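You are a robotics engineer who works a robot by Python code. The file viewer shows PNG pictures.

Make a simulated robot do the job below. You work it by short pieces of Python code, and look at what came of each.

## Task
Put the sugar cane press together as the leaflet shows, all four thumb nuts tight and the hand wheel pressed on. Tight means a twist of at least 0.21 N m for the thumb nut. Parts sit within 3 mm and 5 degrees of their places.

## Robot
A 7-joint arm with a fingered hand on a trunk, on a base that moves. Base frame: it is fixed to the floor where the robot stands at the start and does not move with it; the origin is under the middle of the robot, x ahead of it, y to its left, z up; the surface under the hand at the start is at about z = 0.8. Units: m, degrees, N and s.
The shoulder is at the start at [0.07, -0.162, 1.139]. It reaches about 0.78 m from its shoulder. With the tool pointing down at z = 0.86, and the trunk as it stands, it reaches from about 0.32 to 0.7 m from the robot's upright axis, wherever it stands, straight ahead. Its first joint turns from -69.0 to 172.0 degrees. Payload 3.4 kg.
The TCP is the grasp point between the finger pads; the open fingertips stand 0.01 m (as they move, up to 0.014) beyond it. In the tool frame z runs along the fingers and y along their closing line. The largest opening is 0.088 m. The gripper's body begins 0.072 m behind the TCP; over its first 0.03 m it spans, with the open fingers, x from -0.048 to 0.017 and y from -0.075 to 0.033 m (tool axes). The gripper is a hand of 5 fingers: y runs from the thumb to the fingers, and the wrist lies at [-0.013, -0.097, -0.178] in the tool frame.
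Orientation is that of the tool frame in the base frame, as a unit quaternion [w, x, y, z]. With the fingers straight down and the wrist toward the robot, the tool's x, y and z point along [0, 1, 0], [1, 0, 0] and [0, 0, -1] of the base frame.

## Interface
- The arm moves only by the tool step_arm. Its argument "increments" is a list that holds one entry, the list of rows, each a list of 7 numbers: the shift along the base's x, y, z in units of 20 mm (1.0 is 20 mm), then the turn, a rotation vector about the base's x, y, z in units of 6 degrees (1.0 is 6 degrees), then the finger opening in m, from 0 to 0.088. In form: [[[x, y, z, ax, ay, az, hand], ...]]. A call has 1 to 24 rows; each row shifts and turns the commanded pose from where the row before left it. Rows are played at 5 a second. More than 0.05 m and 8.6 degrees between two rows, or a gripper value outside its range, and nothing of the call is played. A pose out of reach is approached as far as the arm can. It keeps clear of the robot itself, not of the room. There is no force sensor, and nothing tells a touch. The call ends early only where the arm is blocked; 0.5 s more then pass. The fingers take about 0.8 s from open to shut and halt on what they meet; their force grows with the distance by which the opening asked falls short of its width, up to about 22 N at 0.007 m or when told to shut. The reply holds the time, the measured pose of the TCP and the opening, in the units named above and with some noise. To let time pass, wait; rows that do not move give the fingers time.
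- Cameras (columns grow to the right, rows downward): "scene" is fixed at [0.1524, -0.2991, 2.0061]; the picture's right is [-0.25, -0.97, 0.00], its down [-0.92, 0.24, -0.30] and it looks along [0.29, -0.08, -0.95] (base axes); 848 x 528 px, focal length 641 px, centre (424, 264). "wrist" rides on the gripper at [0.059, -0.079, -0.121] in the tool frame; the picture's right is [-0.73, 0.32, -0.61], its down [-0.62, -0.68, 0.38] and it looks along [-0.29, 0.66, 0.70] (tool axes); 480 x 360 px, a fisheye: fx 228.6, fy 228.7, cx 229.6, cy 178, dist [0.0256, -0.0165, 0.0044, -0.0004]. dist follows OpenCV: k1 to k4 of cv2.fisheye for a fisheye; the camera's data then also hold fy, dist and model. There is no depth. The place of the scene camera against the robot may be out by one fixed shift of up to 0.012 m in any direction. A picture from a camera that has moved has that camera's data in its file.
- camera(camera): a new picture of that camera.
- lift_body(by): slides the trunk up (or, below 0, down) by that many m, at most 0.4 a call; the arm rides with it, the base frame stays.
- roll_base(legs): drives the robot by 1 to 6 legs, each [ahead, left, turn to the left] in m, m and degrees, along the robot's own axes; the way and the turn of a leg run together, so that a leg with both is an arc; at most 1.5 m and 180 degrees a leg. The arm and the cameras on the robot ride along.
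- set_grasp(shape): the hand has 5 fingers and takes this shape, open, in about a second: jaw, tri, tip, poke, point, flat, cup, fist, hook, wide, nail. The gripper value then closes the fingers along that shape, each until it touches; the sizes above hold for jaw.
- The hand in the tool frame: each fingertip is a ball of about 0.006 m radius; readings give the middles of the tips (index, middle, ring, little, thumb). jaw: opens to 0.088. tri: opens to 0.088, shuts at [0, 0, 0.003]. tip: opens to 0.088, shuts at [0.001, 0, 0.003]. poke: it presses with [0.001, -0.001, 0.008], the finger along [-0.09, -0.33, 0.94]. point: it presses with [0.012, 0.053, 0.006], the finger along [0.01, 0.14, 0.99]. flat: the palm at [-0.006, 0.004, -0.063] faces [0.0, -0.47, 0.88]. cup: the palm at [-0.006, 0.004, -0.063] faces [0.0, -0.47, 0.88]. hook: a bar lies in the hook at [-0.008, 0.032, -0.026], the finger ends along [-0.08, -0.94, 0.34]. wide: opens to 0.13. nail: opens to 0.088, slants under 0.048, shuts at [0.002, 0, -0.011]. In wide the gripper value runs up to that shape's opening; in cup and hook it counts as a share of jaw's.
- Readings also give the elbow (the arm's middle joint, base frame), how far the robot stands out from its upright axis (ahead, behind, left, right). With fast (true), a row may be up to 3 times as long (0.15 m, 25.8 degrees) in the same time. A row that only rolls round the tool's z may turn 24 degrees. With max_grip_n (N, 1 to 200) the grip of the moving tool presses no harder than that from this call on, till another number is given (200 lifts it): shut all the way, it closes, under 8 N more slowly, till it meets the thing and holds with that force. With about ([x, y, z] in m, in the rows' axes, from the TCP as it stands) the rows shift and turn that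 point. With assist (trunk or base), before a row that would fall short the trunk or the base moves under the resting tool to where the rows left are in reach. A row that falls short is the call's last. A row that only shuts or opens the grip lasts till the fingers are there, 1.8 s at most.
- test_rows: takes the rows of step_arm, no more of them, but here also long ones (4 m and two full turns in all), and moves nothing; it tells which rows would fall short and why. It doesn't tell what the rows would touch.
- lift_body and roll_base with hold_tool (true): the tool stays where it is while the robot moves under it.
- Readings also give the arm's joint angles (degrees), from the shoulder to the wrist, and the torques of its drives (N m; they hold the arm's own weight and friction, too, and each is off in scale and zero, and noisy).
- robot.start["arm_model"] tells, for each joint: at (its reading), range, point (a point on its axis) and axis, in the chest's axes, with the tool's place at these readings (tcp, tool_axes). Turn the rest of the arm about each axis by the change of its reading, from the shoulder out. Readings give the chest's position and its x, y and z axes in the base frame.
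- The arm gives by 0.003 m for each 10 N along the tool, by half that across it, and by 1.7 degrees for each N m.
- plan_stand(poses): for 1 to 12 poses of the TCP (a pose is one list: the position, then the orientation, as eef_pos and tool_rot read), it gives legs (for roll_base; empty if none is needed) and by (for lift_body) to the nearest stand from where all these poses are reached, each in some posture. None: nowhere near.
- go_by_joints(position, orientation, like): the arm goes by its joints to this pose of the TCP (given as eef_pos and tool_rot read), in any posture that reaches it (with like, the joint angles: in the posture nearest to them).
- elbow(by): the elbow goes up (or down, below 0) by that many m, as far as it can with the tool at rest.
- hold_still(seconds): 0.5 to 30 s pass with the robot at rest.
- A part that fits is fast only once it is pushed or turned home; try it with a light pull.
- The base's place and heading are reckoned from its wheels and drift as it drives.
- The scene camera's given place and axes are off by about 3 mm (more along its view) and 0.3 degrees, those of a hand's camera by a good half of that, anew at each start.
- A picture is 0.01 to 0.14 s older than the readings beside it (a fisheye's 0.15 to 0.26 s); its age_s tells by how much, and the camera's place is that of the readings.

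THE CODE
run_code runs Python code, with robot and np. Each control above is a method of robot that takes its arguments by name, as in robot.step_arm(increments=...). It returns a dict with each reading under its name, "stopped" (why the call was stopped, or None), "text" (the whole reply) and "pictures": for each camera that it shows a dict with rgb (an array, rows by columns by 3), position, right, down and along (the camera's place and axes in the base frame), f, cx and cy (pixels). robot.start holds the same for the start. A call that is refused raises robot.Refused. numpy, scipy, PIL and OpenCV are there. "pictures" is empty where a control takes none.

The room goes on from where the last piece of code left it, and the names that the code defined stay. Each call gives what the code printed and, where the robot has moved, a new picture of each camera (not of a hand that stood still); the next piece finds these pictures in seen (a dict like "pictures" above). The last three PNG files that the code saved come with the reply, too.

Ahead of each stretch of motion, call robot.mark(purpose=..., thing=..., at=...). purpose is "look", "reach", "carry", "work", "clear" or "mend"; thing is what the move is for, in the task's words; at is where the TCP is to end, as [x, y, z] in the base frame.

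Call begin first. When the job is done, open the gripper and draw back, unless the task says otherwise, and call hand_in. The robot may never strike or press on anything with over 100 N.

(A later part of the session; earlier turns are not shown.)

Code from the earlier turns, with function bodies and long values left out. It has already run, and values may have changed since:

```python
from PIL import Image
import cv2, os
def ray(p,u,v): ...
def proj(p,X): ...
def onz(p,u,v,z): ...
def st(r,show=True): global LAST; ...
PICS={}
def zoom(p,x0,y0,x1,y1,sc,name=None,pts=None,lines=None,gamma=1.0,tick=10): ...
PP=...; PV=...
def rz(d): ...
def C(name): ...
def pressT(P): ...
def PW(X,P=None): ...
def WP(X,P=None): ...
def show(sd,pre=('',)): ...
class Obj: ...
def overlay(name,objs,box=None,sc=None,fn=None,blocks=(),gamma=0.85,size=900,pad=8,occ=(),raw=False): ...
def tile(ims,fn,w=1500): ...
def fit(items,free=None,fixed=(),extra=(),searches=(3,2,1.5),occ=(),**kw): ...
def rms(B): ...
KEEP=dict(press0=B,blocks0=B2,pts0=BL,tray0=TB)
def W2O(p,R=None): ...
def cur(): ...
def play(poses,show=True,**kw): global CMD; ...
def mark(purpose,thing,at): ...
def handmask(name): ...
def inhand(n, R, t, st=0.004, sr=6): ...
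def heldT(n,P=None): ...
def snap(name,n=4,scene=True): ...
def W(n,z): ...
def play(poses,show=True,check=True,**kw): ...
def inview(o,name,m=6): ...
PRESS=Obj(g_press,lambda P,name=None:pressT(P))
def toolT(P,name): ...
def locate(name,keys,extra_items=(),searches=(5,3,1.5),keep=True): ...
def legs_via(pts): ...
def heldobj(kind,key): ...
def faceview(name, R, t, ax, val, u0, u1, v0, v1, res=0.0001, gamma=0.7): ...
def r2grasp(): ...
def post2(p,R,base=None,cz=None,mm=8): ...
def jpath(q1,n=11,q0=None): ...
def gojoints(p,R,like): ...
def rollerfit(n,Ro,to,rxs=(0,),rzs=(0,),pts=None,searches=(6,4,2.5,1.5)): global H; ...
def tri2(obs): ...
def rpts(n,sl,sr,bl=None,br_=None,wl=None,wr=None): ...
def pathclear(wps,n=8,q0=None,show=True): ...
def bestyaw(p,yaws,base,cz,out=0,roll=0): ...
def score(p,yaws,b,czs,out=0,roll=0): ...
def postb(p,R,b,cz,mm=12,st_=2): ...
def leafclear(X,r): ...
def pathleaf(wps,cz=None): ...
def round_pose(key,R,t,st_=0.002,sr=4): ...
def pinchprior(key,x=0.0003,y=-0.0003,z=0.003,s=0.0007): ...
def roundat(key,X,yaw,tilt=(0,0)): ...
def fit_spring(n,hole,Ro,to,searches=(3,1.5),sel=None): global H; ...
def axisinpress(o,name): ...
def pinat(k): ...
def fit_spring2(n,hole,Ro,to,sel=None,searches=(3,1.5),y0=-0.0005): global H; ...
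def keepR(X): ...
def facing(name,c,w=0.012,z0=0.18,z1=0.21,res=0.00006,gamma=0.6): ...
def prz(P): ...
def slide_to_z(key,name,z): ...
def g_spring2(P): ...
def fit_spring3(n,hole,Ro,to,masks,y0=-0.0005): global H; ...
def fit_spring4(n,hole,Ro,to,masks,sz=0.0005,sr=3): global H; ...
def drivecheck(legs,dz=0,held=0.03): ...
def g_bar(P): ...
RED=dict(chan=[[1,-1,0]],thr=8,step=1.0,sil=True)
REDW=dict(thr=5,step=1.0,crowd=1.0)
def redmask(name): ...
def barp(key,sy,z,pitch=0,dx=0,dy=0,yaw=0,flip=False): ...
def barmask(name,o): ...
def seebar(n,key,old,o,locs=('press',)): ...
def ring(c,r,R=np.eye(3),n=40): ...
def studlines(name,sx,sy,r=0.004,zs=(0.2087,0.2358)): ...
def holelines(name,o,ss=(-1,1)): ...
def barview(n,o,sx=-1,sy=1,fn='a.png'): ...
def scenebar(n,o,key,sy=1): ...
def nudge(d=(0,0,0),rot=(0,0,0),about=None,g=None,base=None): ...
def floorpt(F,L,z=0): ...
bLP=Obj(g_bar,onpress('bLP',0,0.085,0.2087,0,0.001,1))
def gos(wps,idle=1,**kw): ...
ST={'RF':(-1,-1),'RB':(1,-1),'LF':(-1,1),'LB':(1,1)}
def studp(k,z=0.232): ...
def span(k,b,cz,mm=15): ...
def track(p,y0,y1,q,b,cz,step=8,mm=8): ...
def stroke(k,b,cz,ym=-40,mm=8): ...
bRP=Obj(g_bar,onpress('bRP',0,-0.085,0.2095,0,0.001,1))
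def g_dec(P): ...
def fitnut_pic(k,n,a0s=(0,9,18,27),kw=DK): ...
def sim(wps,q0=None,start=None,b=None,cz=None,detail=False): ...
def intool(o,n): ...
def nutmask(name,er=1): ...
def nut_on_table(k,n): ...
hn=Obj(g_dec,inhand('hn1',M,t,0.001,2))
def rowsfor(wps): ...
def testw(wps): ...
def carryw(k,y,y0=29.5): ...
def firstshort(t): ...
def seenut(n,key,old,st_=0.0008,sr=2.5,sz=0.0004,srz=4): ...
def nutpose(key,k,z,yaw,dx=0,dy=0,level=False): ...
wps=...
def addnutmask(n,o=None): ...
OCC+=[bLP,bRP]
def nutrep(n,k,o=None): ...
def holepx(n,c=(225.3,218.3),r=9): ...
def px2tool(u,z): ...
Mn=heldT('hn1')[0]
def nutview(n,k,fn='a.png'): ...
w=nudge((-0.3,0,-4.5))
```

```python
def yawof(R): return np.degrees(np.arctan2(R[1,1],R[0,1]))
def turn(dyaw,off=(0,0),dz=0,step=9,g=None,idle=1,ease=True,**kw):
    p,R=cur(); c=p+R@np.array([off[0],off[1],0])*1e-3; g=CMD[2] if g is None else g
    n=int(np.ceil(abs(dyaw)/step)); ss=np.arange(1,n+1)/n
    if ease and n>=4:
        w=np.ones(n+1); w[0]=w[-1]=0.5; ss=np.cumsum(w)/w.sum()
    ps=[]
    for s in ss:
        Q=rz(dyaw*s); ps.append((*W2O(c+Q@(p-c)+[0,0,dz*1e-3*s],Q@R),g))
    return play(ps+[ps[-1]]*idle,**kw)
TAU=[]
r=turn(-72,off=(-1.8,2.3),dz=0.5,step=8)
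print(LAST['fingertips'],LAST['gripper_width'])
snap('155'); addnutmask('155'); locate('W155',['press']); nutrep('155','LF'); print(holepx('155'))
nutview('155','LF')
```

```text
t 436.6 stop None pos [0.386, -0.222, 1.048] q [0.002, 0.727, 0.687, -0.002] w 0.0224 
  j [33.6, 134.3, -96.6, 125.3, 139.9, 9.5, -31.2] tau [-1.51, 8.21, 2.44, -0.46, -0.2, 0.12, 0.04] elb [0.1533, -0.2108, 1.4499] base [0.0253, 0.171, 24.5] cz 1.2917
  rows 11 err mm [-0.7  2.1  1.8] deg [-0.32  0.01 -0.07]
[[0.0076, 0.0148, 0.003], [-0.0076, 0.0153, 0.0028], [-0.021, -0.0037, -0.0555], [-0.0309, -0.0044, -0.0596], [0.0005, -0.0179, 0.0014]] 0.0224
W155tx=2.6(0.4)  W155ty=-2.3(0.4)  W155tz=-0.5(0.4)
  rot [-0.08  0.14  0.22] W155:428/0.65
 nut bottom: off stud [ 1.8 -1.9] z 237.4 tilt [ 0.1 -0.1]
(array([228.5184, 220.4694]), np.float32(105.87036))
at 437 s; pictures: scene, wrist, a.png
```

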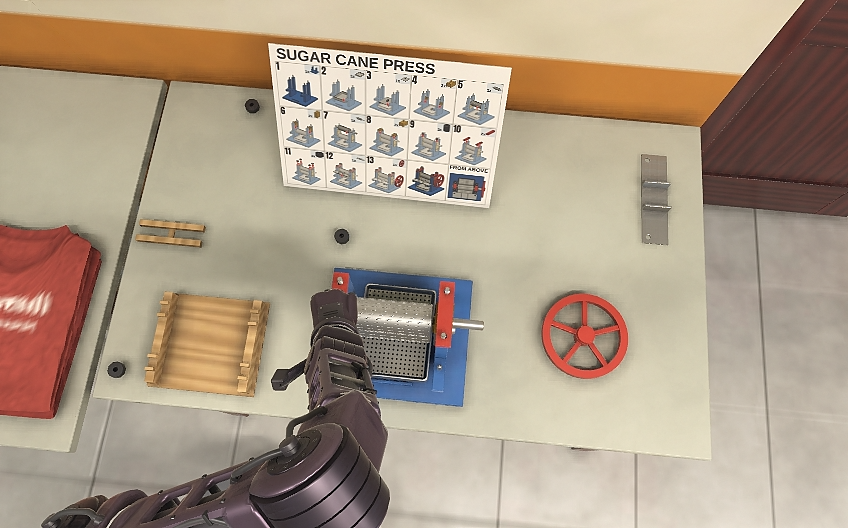

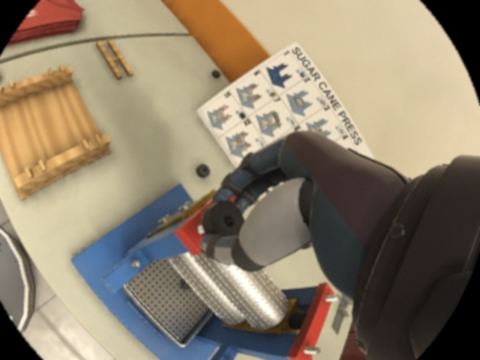

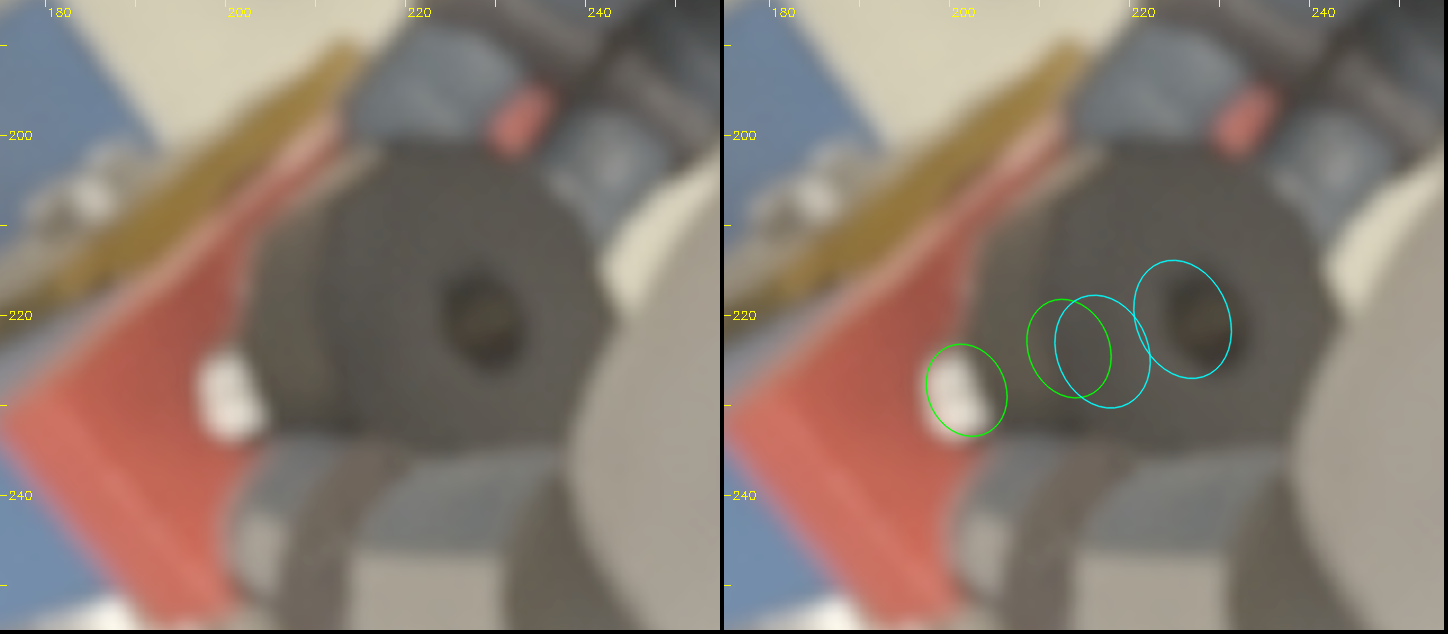

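```python
for o,nm,sy in((bLP,'bLP',1),(bRP,'bRP',-1)):
    sd,B=fit([(o,'S147',RED),(o,'W146',REDW)]+([(o,'W134',REDW),(o,'W152',REDW),(o,'W153',REDW)] if sy>0 else []),free=[nm+'_t',nm+'_r'],searches=(2.5,2,1.5),occ=[PRESS]); show(sd,(nm,)); rms(B)
B=locate('W155',['press'],extra_items=[(bLP,'W155',RED),(bRP,'W155',RED)],searches=(4,3,2,1.5)); nutrep('155','LF')
Image.fromarray(overlay('W155',[PRESS,bLP,bRP],box=(60,170,360,360),size=1600,gamma=0.7)).save('a.png')
```

```text
bLP_rx=-0.07(0.70)  bLP_ry=0.58(0.30)  bLP_rz=1.62(0.19)  bLP_tx=-0.9(0.2)  bLP_ty=85.0(0.2)  bLP_tz=210.2(0.3)
S147:217/0.47 W146:204/0.60 W134:249/0.48 W152:154/0.45 W153:134/0.45
bRP_rx=0.40(0.85)  bRP_ry=0.64(0.72)  bRP_rz=0.98(0.27)  bRP_tx=0.9(0.2)  bRP_ty=-84.9(0.2)  bRP_tz=211.2(0.6)
S147:219/0.19 W146:240/0.37
W155tx=1.7(0.3)  W155ty=-2.1(0.3)  W155tz=-0.2(0.3)
  rot [-0.19  0.1   0.31] W155:453/0.64 W155:66/1.05 W155:138/0.64
 nut bottom: off stud [ 1.1 -1.9] z 237.9 tilt [ 0. -0.]
at 437 s; pictures: a.png
```

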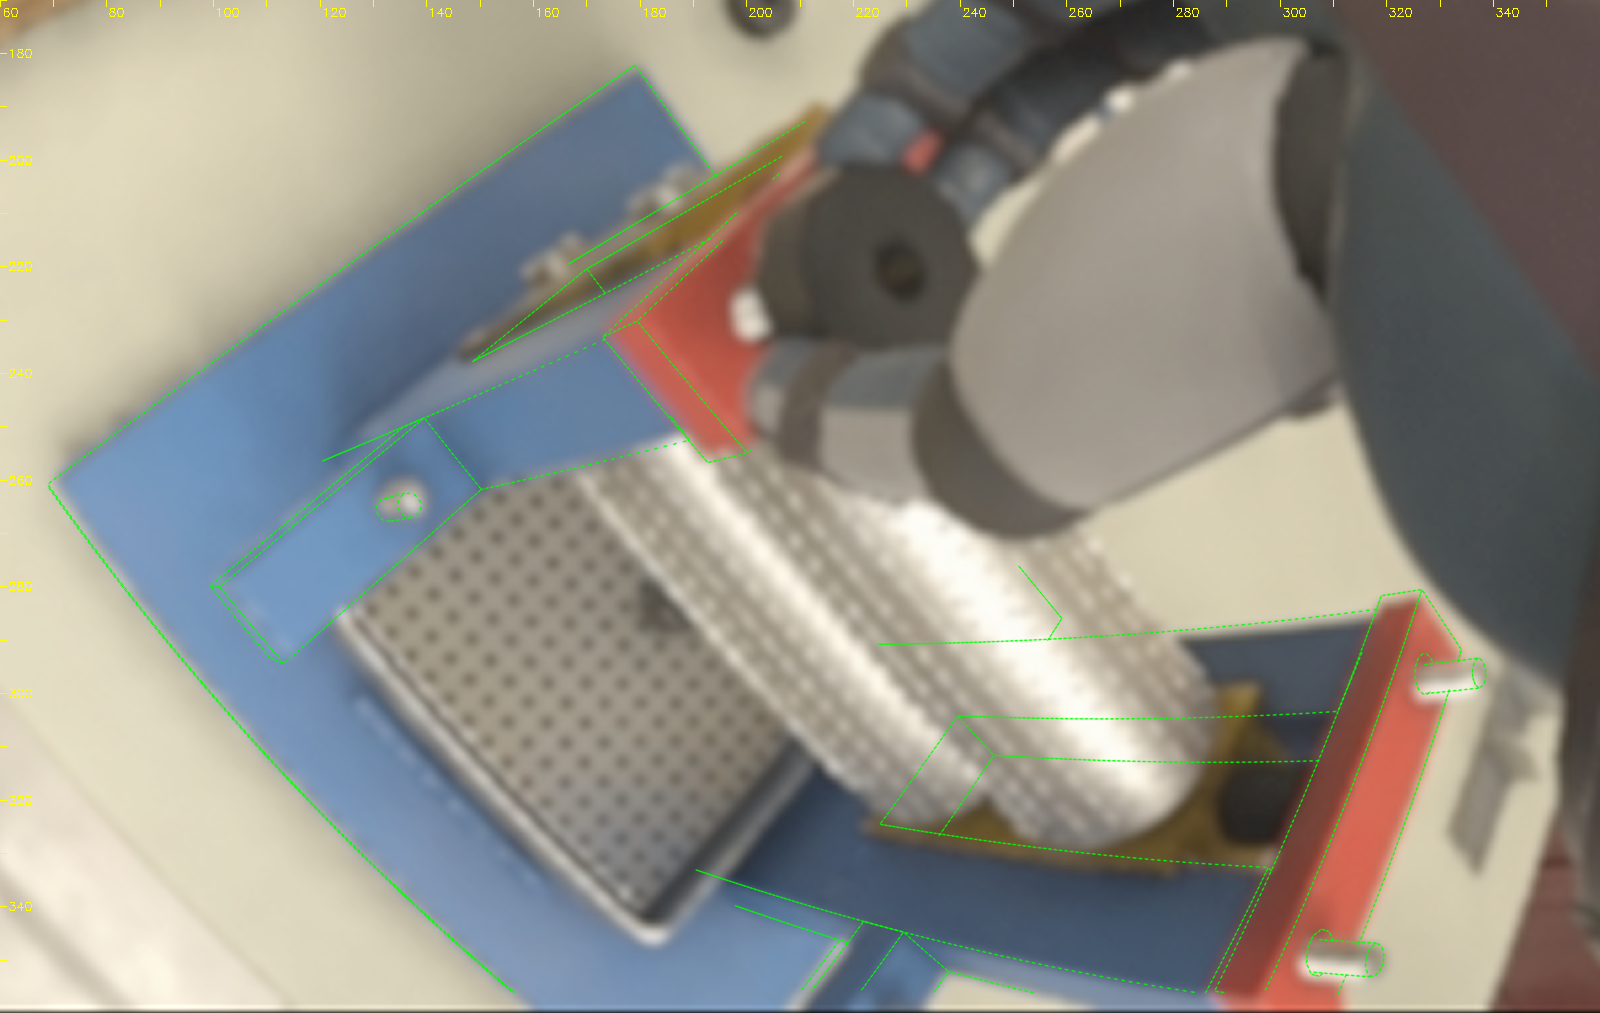

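```python
print(PP['W155rx'],PP['W155tx'])
def loosen(n,sr=0.5,st_=0.003):
    for a in'xyz': PP['W'+n+'r'+a]=(0,sr); PP['W'+n+'t'+a]=(0,st_)
loosen('155')
B=locate('W155',['press'],extra_items=[(bLP,'W155',RED),(bRP,'W155',RED)],searches=(4,3,2,1.5),keep=False); nutrep('155','LF'); KEEP.pop('locW155',None)
def scenediff(a,b,box=(310,255,500,415),sc=4,fn='b.png'):
    A=PICS['S'+a]['rgb'].astype(float); Bq=PICS['S'+b]['rgb'].astype(float); d=np.clip(128+2*(Bq-A),0,255).astype(np.uint8)
    Image.fromarray(zoom(d,*box,sc)).save(fn)
scenediff('147','155'); nutview('155','LF')
```

```text
(0.0, 0.08) (0.0, 0.0015)
W155tx=-0.2(0.4)  W155ty=-2.8(0.4)  W155tz=0.2(0.4)
  rot [-0.63  0.33  0.65] W155:449/0.39 W155:65/0.31 W155:147/0.60
 nut bottom: off stud [ 0.2 -2. ] z 238.3 tilt [-0.  -0.1]
at 437 s; pictures: b.png, a.png
```

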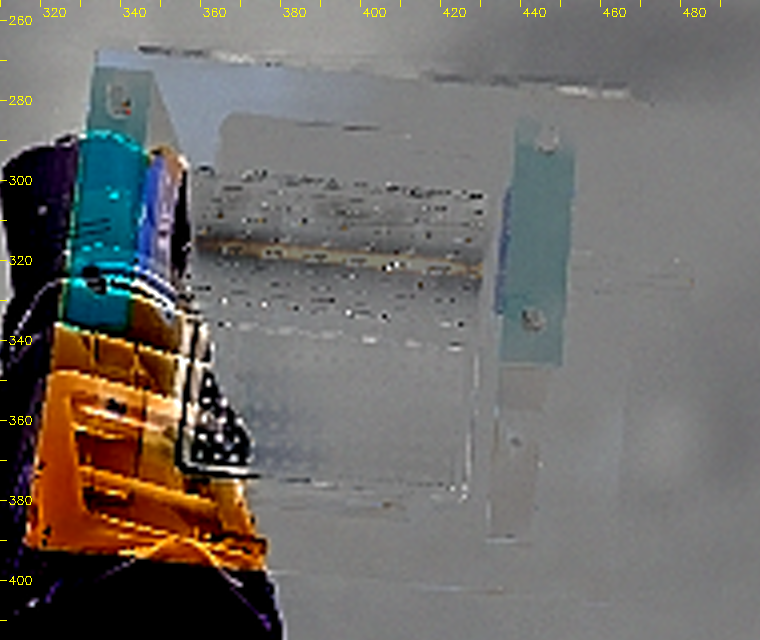

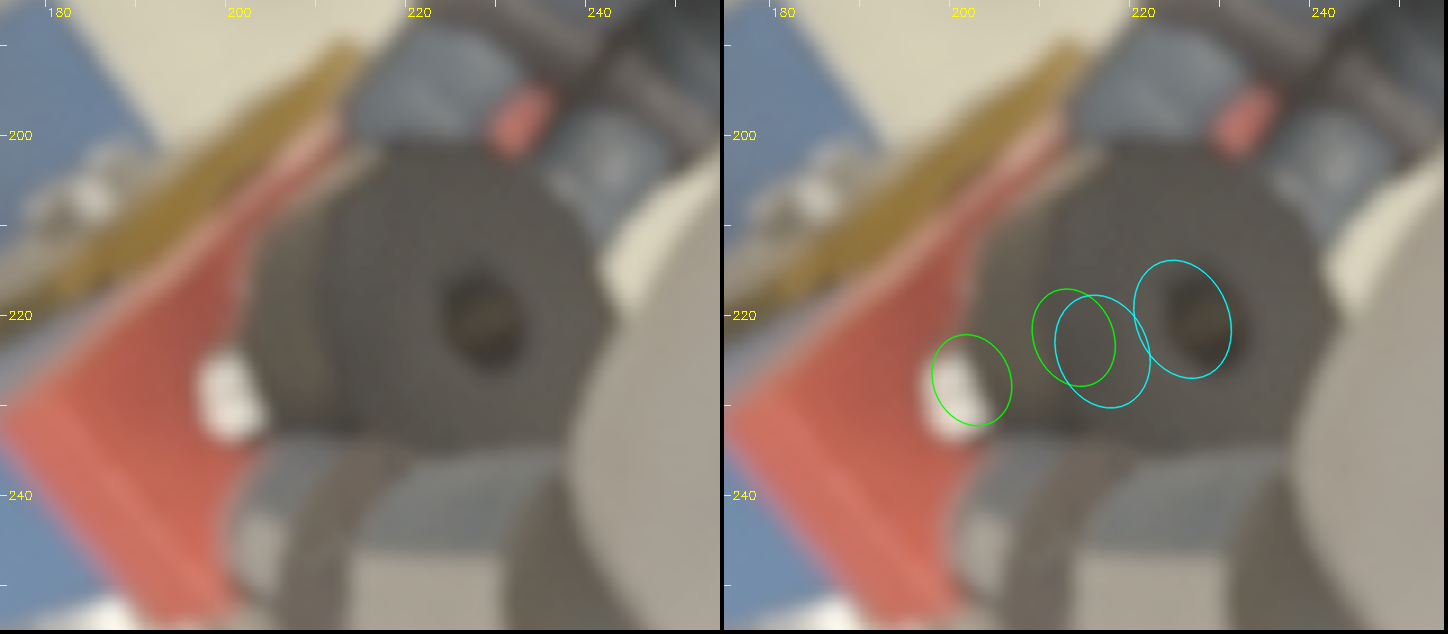

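```python
def holefit(n,c=(227,220),rr=(5.1,6.3),ang=-20,show_=False):
    g=cv2.GaussianBlur(PICS['W'+n]['rgb'].astype(np.float32),(0,0),0.5).mean(2); from scipy.ndimage import map_coordinates
    a=np.linspace(0,2*np.pi,48,endpoint=False); ca,sa=np.cos(np.radians(ang)),np.sin(np.radians(ang)); E=np.c_[rr[0]*np.cos(a),rr[1]*np.sin(a)]@np.array([[ca,sa],[-sa,ca]])
    best=(-9,)
    for dx in np.arange(-5,5.01,0.2):
        for dy in np.arange(-5,5.01,0.2):
            P=np.array(c)+[dx,dy]; i=map_coordinates(g,(P+E*0.75).T[::-1],order=1); o=map_coordinates(g,(P+E*1.25).T[::-1],order=1); s=np.mean(np.tanh((o-i)/o*5))
            if s>best[0]: best=(s,P)
    return best[1].round(2),round(float(best[0]),2)
for n in('150','151','152','153','154','155'):
    u,s=holefit(n); c=C('W'+n); out=[]
    for z in(0.246,0.248,0.250,0.252): out.append(((WP(onz(c,u[0],u[1],PW([0,0,z])[2]))[:2]-[-0.0361,0.085])*1e3).round(1).tolist())
    print(n,u,s,(px2tool(u,-0.002)*1e3).round(1),out if n>'151' else '')
X,e=tri2([('W154',holefit('154')[0]),('W155',holefit('155')[0])]); print((WP(X)*1e3).round(1),e)
R,t=toolT(PV,'W149')
print([proj(C('W149'),R@np.array(f)+t).round(1).tolist() for f in PICS['W149']['read']['fingertips']])
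```

```text
150 [225.8 218.4] 0.94 [-1.   3.3 -2. ] 
151 [226.  218.2] 0.93 [-1.1  3.5 -2. ] 
152 [226.2 218.6] 0.9 [-1.4  3.3 -2. ] [[3.6, 8.2], [2.6, 6.9], [1.6, 5.5], [0.5, 4.1]]
153 [226.2 220. ] 0.91 [-1.8  2.4 -2. ] [[2.3, 2.8], [1.3, 1.5], [0.2, 0.1], [-0.8, -1.3]]
154 [227.2 220.2] 0.86 [-2.6  2.8 -2. ] [[2.5, 1.6], [1.5, 0.2], [0.4, -1.1], [-0.6, -2.5]]
155 [228.8 220.8] 0.93 [-3.9  3.2 -2. ] [[4.3, -4.5], [2.6, -3.9], [0.9, -3.3], [-0.7, -2.8]]
[-36.9  82.3 252.2] [[-0.1, -0.0], [0.1, -0.1]]
[[224.5, 187.2], [238.0, 200.0], [295.1, 229.5], [310.6, 237.9], [202.8, 258.1]]
at 437 s; pictures: none, as the robot has not moved
```

```python
def nutmask2(name):
    m=np.zeros((360,480),np.uint8)
    cv2.fillPoly(m,[np.array([(190,222),(205,222),(208,232),(236,232),(238,225),(243,219),(250,208),(270,190),(479,120),(479,359),(190,300)],np.int32)],1)
    PICS[name]['mask']=m>0
ims=[]
for n in('151','152','153','154','155'):
    nutmask2('W'+n)
    if n<'153': PICS['W'+n]['mask'][215:231,185:208]=False
    key='tt'+n; o=Obj(g_dec,inhand(key,Mn,np.array([-0.0015,0.003,0.0083]),0.002,8)); PP[key+'_tz']=(0,0.0002)
    sd,B=fit([(o,'W'+n,dict(thr=3,step=1.0,crowd=1.0))],free=[key+'_t',key+'_r'],searches=(3,2,1.5)); M,t=heldT(key); print(n,(t*1e3).round(1),'tilt',np.degrees(M[:2,2]).round(1),'sd',round(sd[key+'_rx'],1),round(sd[key+'_ry'],1),'rz',round(PV[key+'_rz'],1),end=' '); rms(B)
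    ims.append(overlay('W'+n,[o],box=(190,190,250,245),size=560,gamma=0.5))
    ims.append(zoom(PICS['W'+n],190,190,250,245,9.3,gamma=0.5))
tile(ims[0::2][:3]+ims[1::2][:3],'a.png',1750); tile(ims[0::2][3:]+ims[1::2][3:],'b.png',1200)
```

```text
151 [-0.7  3.   8.3] tilt [0.5 1. ] sd 2.0 1.7 rz 0.6 W151:71/0.30
152 [-1.6  2.8  8.3] tilt [1.4 1. ] sd 1.3 1.5 rz -3.1 W152:103/0.28
153 [-2.2  1.8  8.3] tilt [1.7 1.2] sd 1.2 2.0 rz -5.9 W153:89/0.29
154 [-2.7  2.7  8.3] tilt [ 2.5 -0.4] sd 1.3 2.2 rz -4.9 W154:83/0.29
155 [-3.7  2.8  8.3] tilt [2.4 1.6] sd 1.3 1.7 rz -4.1 W155:94/0.47
at 437 s; pictures: a.png, b.png
```

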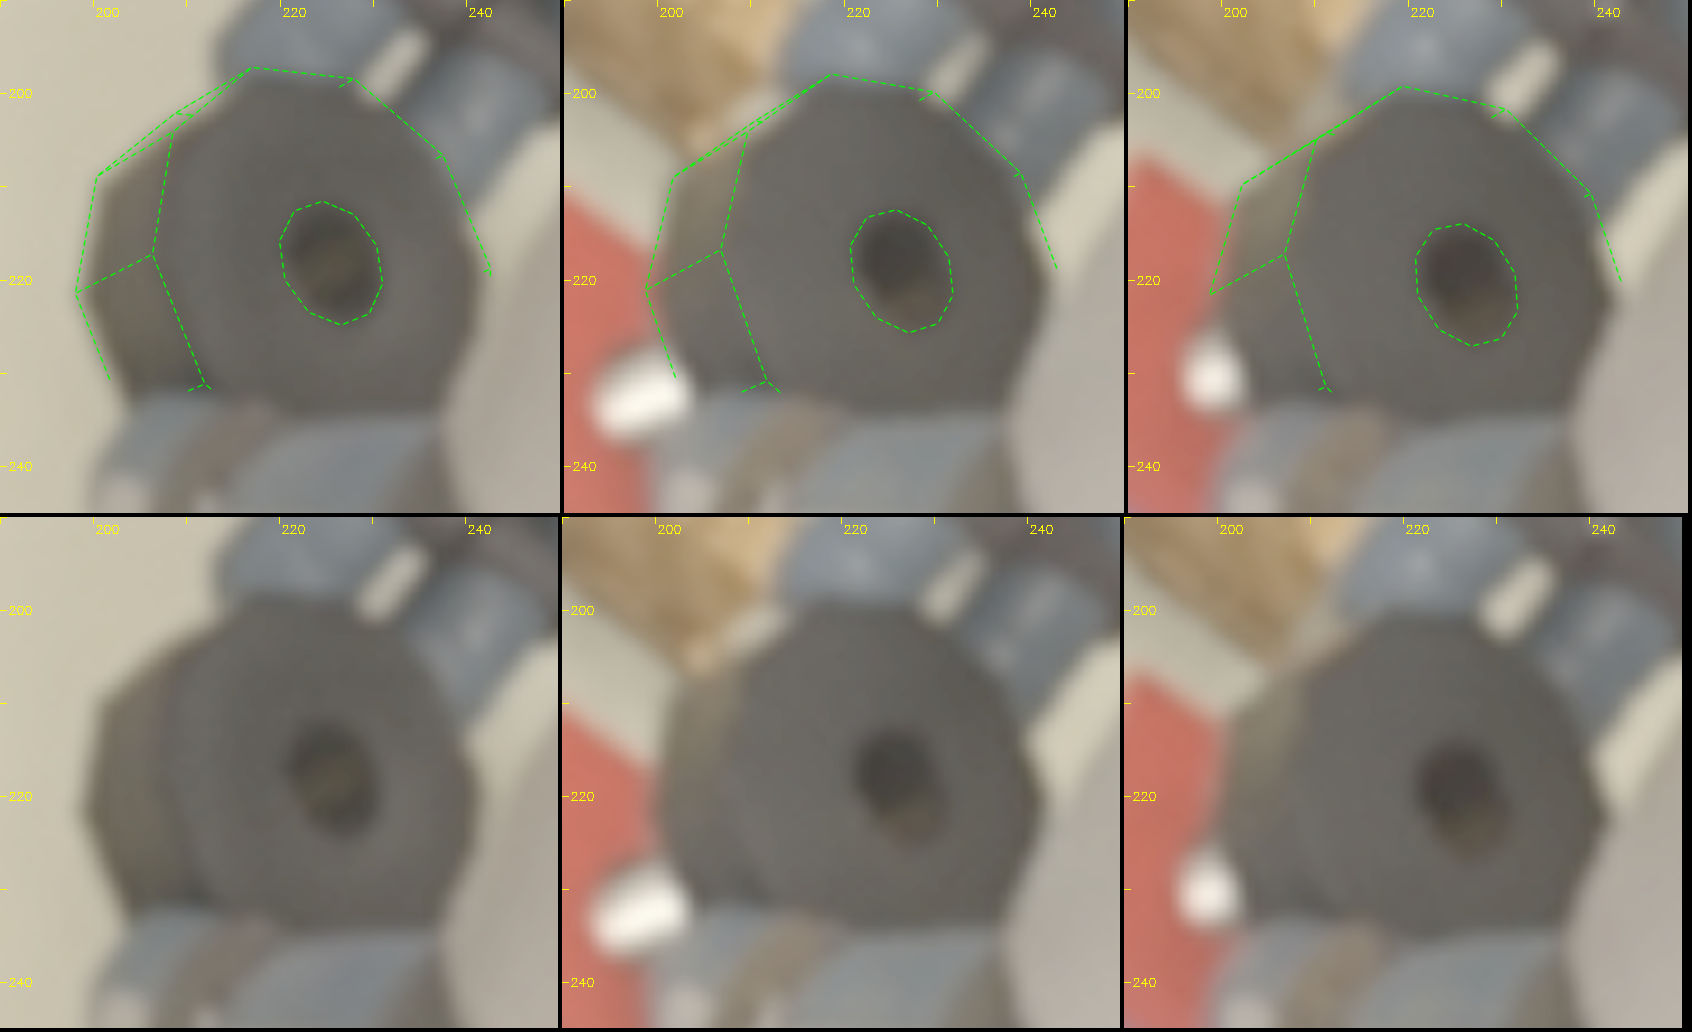

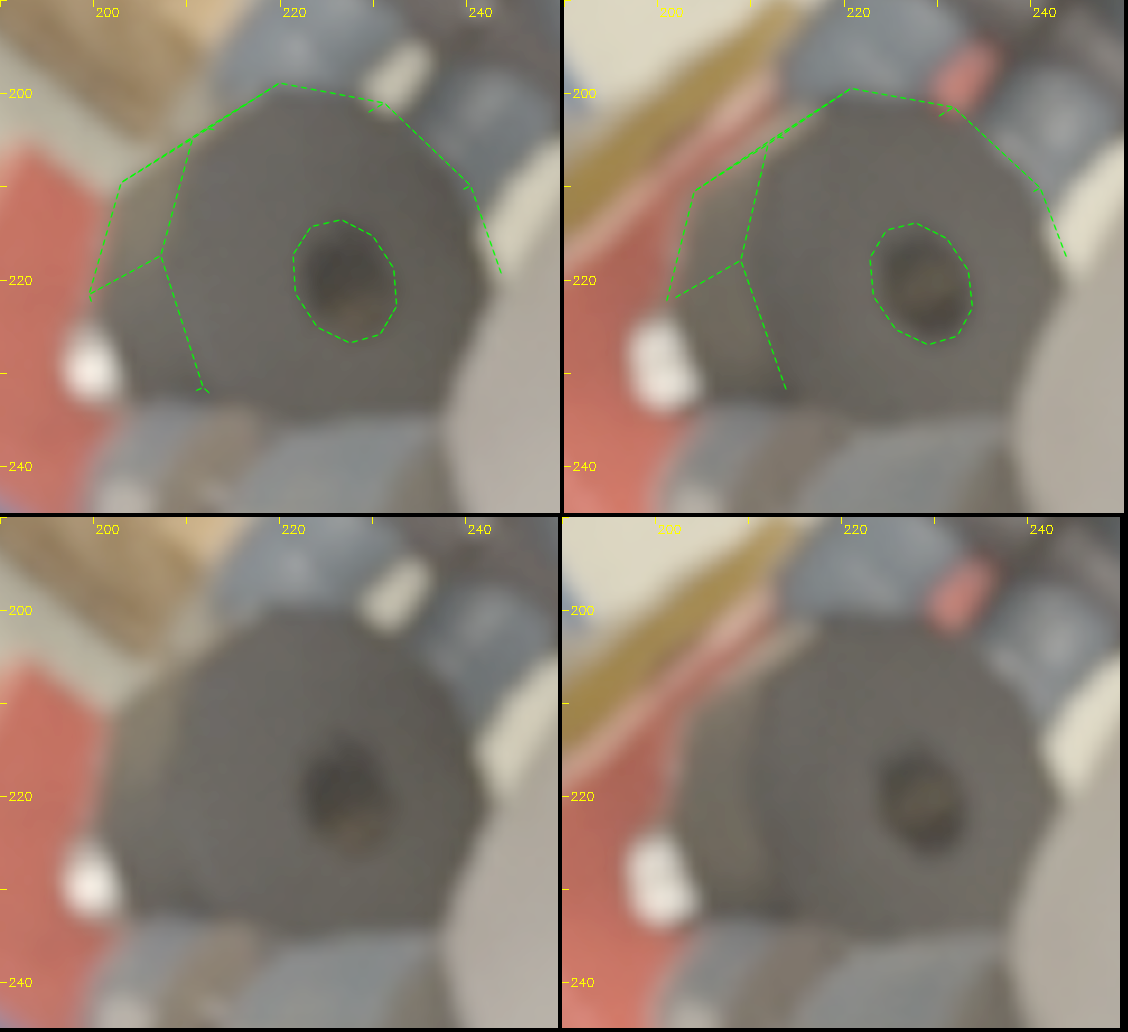

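```python
from scipy.optimize import least_squares
from scipy.ndimage import map_coordinates
from scipy.spatial import ConvexHull
def lin(n): return ((PICS[n]['rgb'].astype(float)/255)**2.2).mean(2)
def hullpx(c,pos,a,R,h,ch,Rw=np.eye(3)):
    an=np.radians(a+18+36*np.arange(10)); X=np.vstack([np.c_[r*np.cos(an),r*np.sin(an),np.full(10,z)] for r,z in((R-ch,0),(R,ch+1e-6),(R,h-ch-1e-6),(R-ch,h))])@Rw.T+pos
    u=proj(c,X); return u[ConvexHull(u).vertices]
def sdist(P,H):
    E=np.roll(H,-1,0)-H; N=np.c_[E[:,1],-E[:,0]]; N/=np.linalg.norm(N,axis=1)[:,None]+1e-12
    return ((P[:,None,:]-H[None])*N[None]).sum(2).max(1)
def contour(n,H,k=60):
    g=lin(n); c=H.mean(0); out=[]
    E=np.roll(H,-1,0)-H; Ls=np.linalg.norm(E,axis=1); cum=np.r_[0,np.cumsum(Ls)]
    for s in np.linspace(0,cum[-1],k,endpoint=False):
        i=np.searchsorted(cum,s,'right')-1; P=H[i]+E[i]*(s-cum[i])/Ls[i]; N=np.array([E[i,1],-E[i,0]])/Ls[i]; ts=np.arange(-3.5,3.51,0.1); v=map_coordinates(g,(P+ts[:,None]*N).T[::-1],order=3)
        lo,hi=v[:8].mean(),v[-8:].mean()
        if hi<2.5*lo or ('mask' in PICS[n] and PICS[n]['mask'][int(P[1]),int(P[0])]): continue
        d=np.gradient(v); j=d.argmax(); w=np.clip(d-0.6*d[j],0,None); out.append(P+N*(w*ts).sum()/w.sum())
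    return np.array(out)
views=[('nC',n,31) for n in('W73','W75','W41','W148')]+[('nD',n,30) for n in('W41','W44','W40','W148','W149','W150','W151')]+[('nB',n,33) for n in('W98','W97','W18','W17','W99','W110')]
def fitshape(chfix=None,bias=None):
    x0=[15.2,12,1.0,0]+[v for k,n,a in views for v in(0,0,a)]; x=np.array(x0,float)
    pos=lambda k,d:np.array([PV[k+'_x']+d[0]*1e-3,PV[k+'_y']+d[1]*1e-3,PV['tab']]); cs=[C(n) for k,n,a in views]
    Hs=lambda x:[hullpx(cs[i],pos(k,x[4+3*i:6+3*i]),x[6+3*i],x[0]*1e-3,x[1]*1e-3,(abs(x[2]) if chfix is None else chfix)*1e-3) for i,(k,n,a) in enumerate(views)]
    for it in range(3):
        Cs=[contour(n,H) for (k,n,a),H in zip(views,Hs(x))]
        f=lambda x:np.concatenate([sdist(P,H)-(x[3] if bias is None else bias) for P,H in zip(Cs,Hs(x))]+[(x-np.array(x0))*0.01])
        r=least_squares(f,x,loss='soft_l1',f_scale=0.3,max_nfev=12); x=r.x
    print('R,h,ch,bias',x[:4].round(2),'rms',np.sqrt(np.mean(r.fun**2)).round(3),'cost',round(r.cost,1)); return x,Hs(x),Cs
for k,n,a in views: d=C(n)['position']-W(k,0.006); print(k,n,round(np.degrees(np.arccos(d[2]/np.linalg.norm(d)))),end='; ')
x,Hs_,Cs=fitshape(); x2,_,_=fitshape(chfix=0.0)
tile([zoom(PICS[n],H[:,0].min()-6,H[:,1].min()-6,H[:,0].max()+6,H[:,1].max()+6,330/(np.ptp(H,axis=0).max()+12),lines=[np.vstack([H,H[:1]])],gamma=0.6,tick=0) for (k,n,a),H in zip(views,Hs_)],'a.png',1700)
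```

```text
nC W73 36; nC W75 31; nC W41 49; nC W148 31; nD W41 40; nD W44 36; nD W40 31; nD W148 14; nD W149 17; nD W150 17; nD W151 12; nB W98 51; nB W97 41; nB W18 59; nB W17 48; nB W99 34; nB W110 64; Traceback (most recent call last):
  File "code272", line 31, in <module>
    x,Hs_,Cs=fitshape(); x2,_,_=fitshape(chfix=0.0)
             ~~~~~~~~^^
  File "code272", line 28, in fitshape
    r=least_squares(f,x,loss='soft_l1',f_scale=0.3,max_nfev=12); x=r.x
  File "code272", line 27, in <lambda>
    f=lambda x:np.concatenate([sdist(P,H)-(x[3] if bias is None else bias) for P,H in zip(Cs,Hs(x))]+[(x-np.array(x0))*0.01])
                               ~~~~~^^^^^
  File "code272", line 10, in sdist
    return ((P[:,None,:]-H[None])*N[None]).sum(2).max(1)
             ~^^^^^^^^^^
IndexError: too many indices for array: array is 1-dimensional, but 2 were indexed
at 437 s; pictures: none, as the robot has not moved
```

```python
_contour=contour
def contour(n,H,k=60): return _contour(n,H,k).reshape(-1,2)
x,Hs_,Cs=fitshape(); x2,_,_=fitshape(chfix=0.0); print([len(c) for c in Cs])
tile([zoom(PICS[n],H[:,0].min()-6,H[:,1].min()-6,H[:,0].max()+6,H[:,1].max()+6,330/(np.ptp(H,axis=0).max()+12),lines=[np.vstack([H,H[:1]])],pts=c,gamma=0.6,tick=0) for (k,n,a),H,c in zip(views,Hs_,Cs)],'a.png',1700)
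```

```text
R,h,ch,bias [15.25 12.04  0.18 -0.09] rms 0.514 cost 38.0
R,h,ch,bias [15.26 11.76  1.   -0.09] rms 0.531 cost 40.2
[57, 60, 60, 43, 54, 57, 60, 56, 52, 49, 53, 60, 60, 60, 60, 60, 0]
at 437 s; pictures: a.png
```

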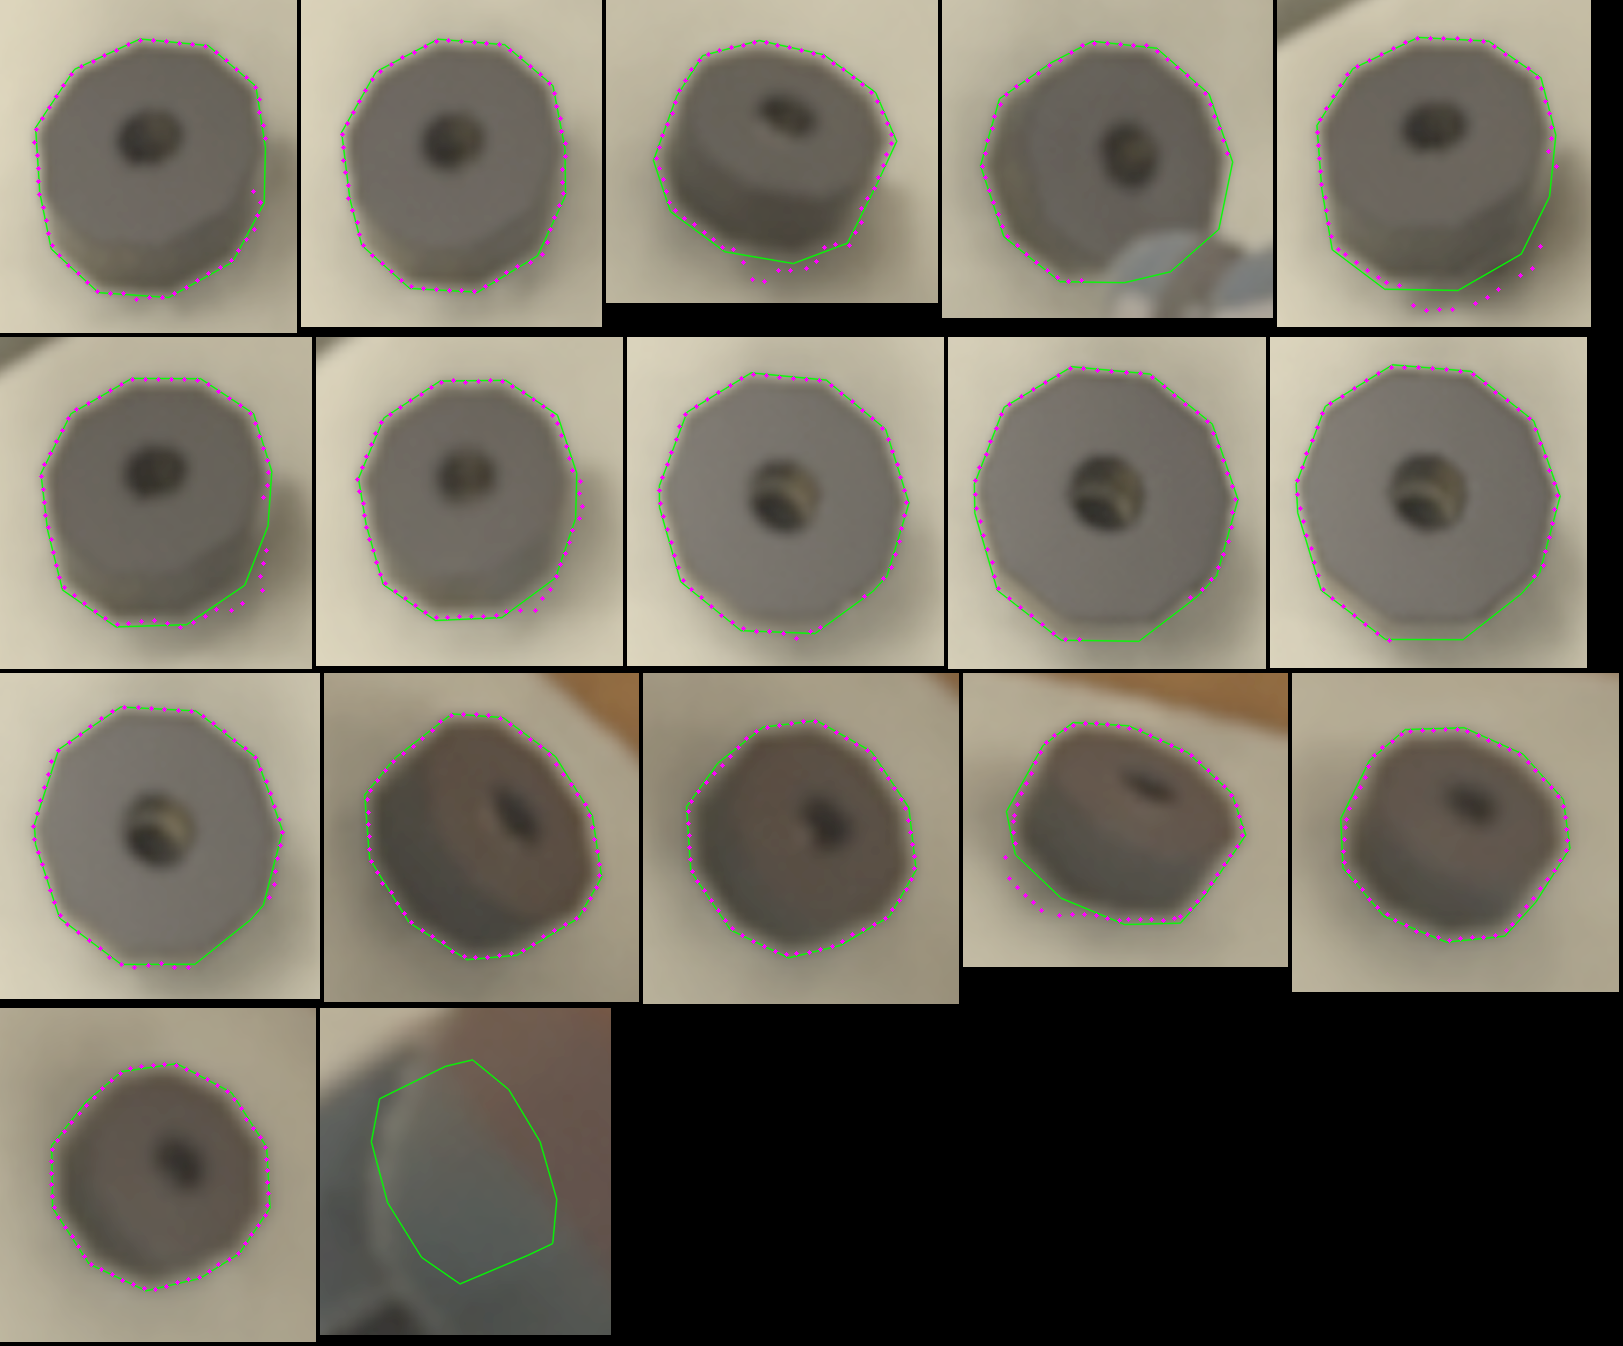

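```python
PV['de_h']=0.012; PV['de_R']=0.01525; PV['de_r']=0.0046
def seen_nut(n,k,c=(227,220),zs=(0.2476,)):
    addnutmask(n); loosen(n,0.3,0.003); locate('W'+n,['press'],extra_items=[(o,'W'+n,RED) for o in(bLP,bRP) if inview(o,'W'+n)],searches=(5,3,2,1.5),keep=False)
    u,s=holefit(n,c); R,t=toolT(PV,'W'+n); cc=C('W'+n); s0=np.array([ST[k][0]*0.0361,ST[k][1]*0.085])
    print(' hole px',u,s,'tool(z=-2)',(px2tool(u,-0.002)*1e3).round(1)[:2],'TCP',((WP(t)-[*s0,0])*1e3).round(1),'yaw',round(yawof(R),1))
    P=lambda z:(WP(onz(cc,u[0],u[1],PW([0,0,z])[2]))[:2]-s0)*1e3
    a,b_=P(0.2476),P(0.2466); d=b_-a; zc=0.2476+1e-3*(a@d)/(d@d)
    print(' if top at 247.6: off',a.round(1),'| per mm lower',d.round(2),'| nearest to axis at z',round(zc*1e3,1),'off',P(zc).round(1)); return u
ws=[nudge(np.array([-2.3,3.3,0])*s+[0,0,1.3]) for s in np.linspace(0.1,1,6)]
play([(*W2O(w[0],w[1]),0.0) for w in ws+[ws[-1]]*2])
print(LAST['fingertips'],LAST['gripper_width'])
snap('156',scene=False); seen_nut('156','LF'); nutview('156','LF')
```

```text
t 438.3 stop None pos [0.3856, -0.2168, 1.0477] q [0.001, 0.727, 0.687, -0.001] w 0.0223 
  j [32.2, 134.2, -96.0, 126.4, 140.3, 10.8, -31.0] tau [-1.77, 8.32, 2.76, -0.64, -0.11, 0.05, 0.0] elb [0.158, -0.211, 1.4553] base [0.0253, 0.1709, 24.5] cz 1.2916
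  rows 8 err mm [-0.2  3.4  0.2] deg [-0.16  0.   -0.07]
[[0.0071, 0.0165, 0.0031], [-0.0076, 0.0153, 0.0028], [-0.021, -0.0037, -0.0555], [-0.0309, -0.0044, -0.0596], [0.0005, -0.0179, 0.0014]] 0.0223
W156tx=0.2(0.4)  W156ty=-0.3(0.4)  W156tz=1.2(0.4)
  rot [-0.13 -0.04 -0.  ] W156:448/0.45 W156:51/0.21 W156:141/0.72
 hole px [228.8 220.4] 0.94 tool(z=-2) [-3.8  3.5] TCP [ -4.    3.6 246.5] yaw -1.9
 if top at 247.6: off [1.2 0.8] | per mm lower [ 0.82 -0.29] | nearest to axis at z 248.6 off [0.4 1.1]
at 438 s; pictures: scene, wrist, a.png
```

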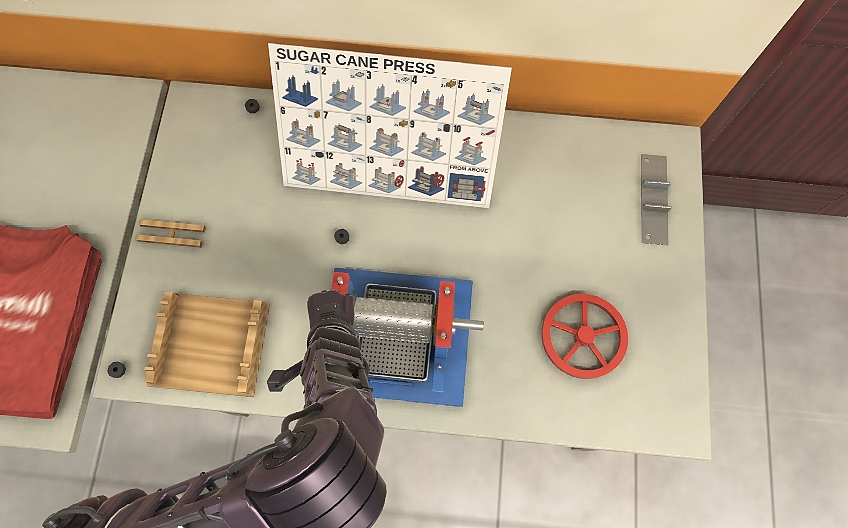

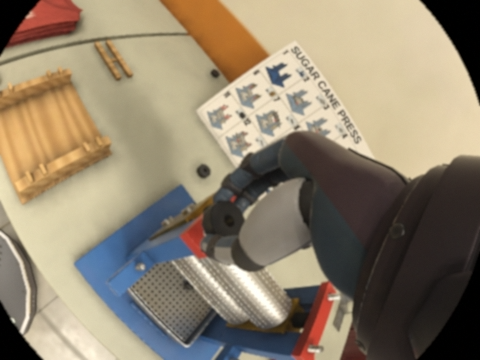

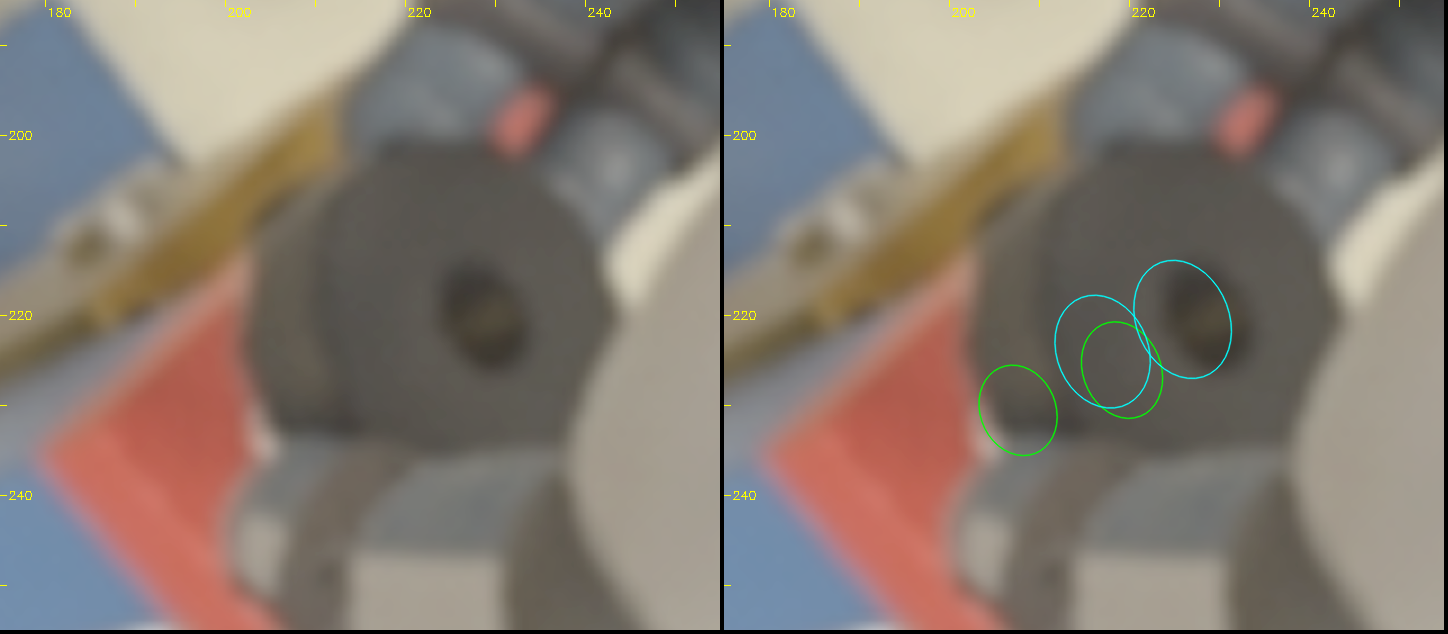

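```python
ws=[nudge(np.array([-1.3,-0.4,0])*s+[0,0,-0.8]) for s in np.linspace(0.25,1,3)]
play([(*W2O(w[0],w[1]),0.0) for w in ws+[ws[-1]]*2])
print(LAST['fingertips'],LAST['gripper_width'])
snap('157',scene=False); seen_nut('157','LF'); nutview('157','LF')
```

```text
t 439.4 stop None pos [0.3851, -0.2164, 1.0476] q [0.002, 0.727, 0.687, 0.0] w 0.0223 
  j [32.3, 134.3, -96.2, 126.6, 140.2, 10.9, -31.0] tau [-2.38, 8.13, 2.2, -0.39, -0.11, -0.13, -0.01] elb [0.156, -0.2115, 1.4528] base [0.0253, 0.171, 24.5] cz 1.2916
  rows 5 err mm [0.7 3.7 0.9] deg [-0.17 -0.16 -0.07]
[[0.0071, 0.0165, 0.0031], [-0.0076, 0.0153, 0.0028], [-0.021, -0.0037, -0.0555], [-0.0309, -0.0044, -0.0596], [0.0005, -0.0179, 0.0014]] 0.0223
W157tx=-1.4(0.4)  W157ty=-0.1(0.4)  W157tz=0.4(0.4)
  rot [-0.06  0.03  0.06] W157:449/0.38 W157:49/0.14 W157:139/0.66
 hole px [229.  220.4] 0.94 tool(z=-2) [-3.9  3.6] TCP [ -4.5   3.7 246.2] yaw -2.0
 if top at 247.6: off [0.7 0.9] | per mm lower [ 0.83 -0.29] | nearest to axis at z 248.0 off [0.4 1. ]
at 439 s; pictures: scene, wrist, a.png
```

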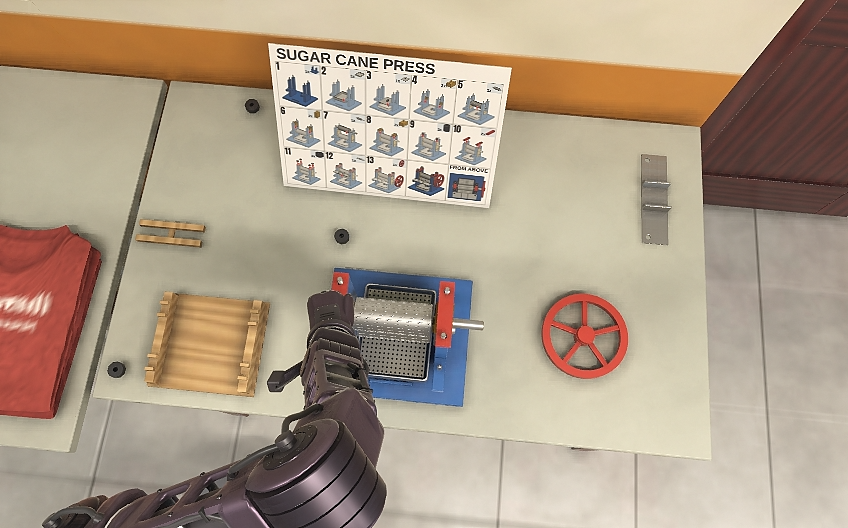

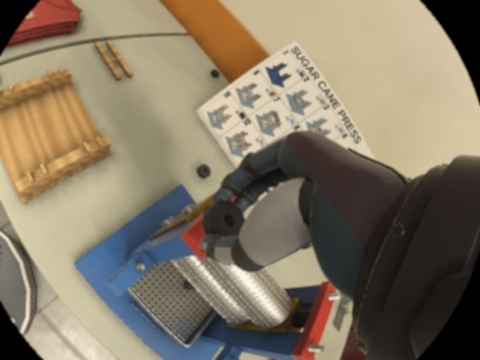

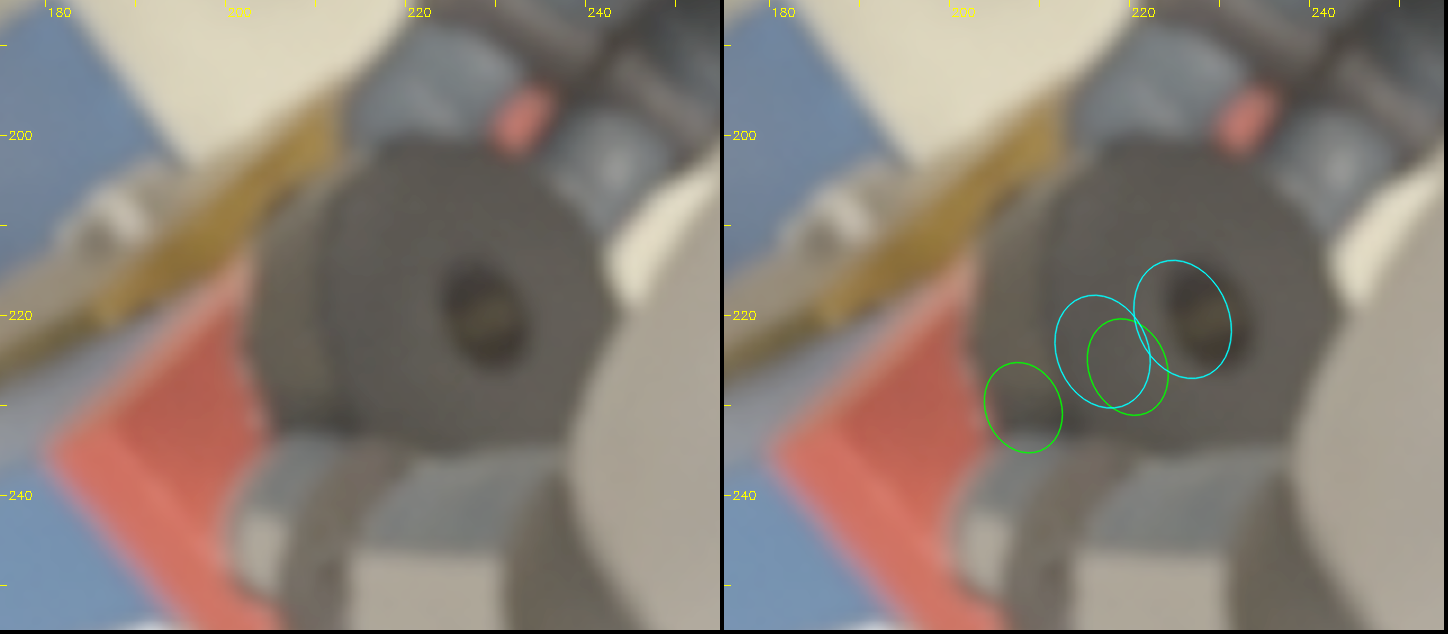

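```python
ws=[nudge(np.array([-0.2,-1.1,0])*s+[0,0,-0.5]) for s in np.linspace(0.3,1,3)]
play([(*W2O(w[0],w[1]),0.0) for w in ws+[ws[-1]]*2])
print(LAST['fingertips'],LAST['gripper_width'])
snap('158',scene=False); seen_nut('158','LF'); nutview('158','LF')
```

```text
t 440.6 stop None pos [0.3843, -0.218, 1.0484] q [0.002, 0.727, 0.687, 0.0] w 0.0221 
  j [32.9, 134.4, -96.6, 126.3, 139.8, 10.5, -30.9] tau [-2.31, 8.11, 1.78, -1.23, -0.08, -0.09, -0.05] elb [0.155, -0.2117, 1.4543] base [0.0253, 0.171, 24.5] cz 1.2916
  rows 5 err mm [0.4 3.  2.2] deg [-0.17 -0.16 -0.07]
[[0.0071, 0.0165, 0.0031], [-0.0076, 0.0153, 0.0028], [-0.021, -0.0037, -0.0555], [-0.0309, -0.0044, -0.0596], [0.0005, -0.0179, 0.0014]] 0.0221
W158tx=0.3(0.5)  W158ty=0.6(0.4)  W158tz=0.7(0.4)
  rot [-0.05  0.09 -0.02] W158:454/0.40 W158:50/0.17 W158:140/0.76
 hole px [229.  220.2] 0.95 tool(z=-2) [-3.8  3.7] TCP [ -4.9   2.7 246.2] yaw -2.0
 if top at 247.6: off [0.4 0. ] | per mm lower [ 0.83 -0.29] | nearest to axis at z 248.0 off [0.  0.1]
at 441 s; pictures: scene, wrist, a.png
```

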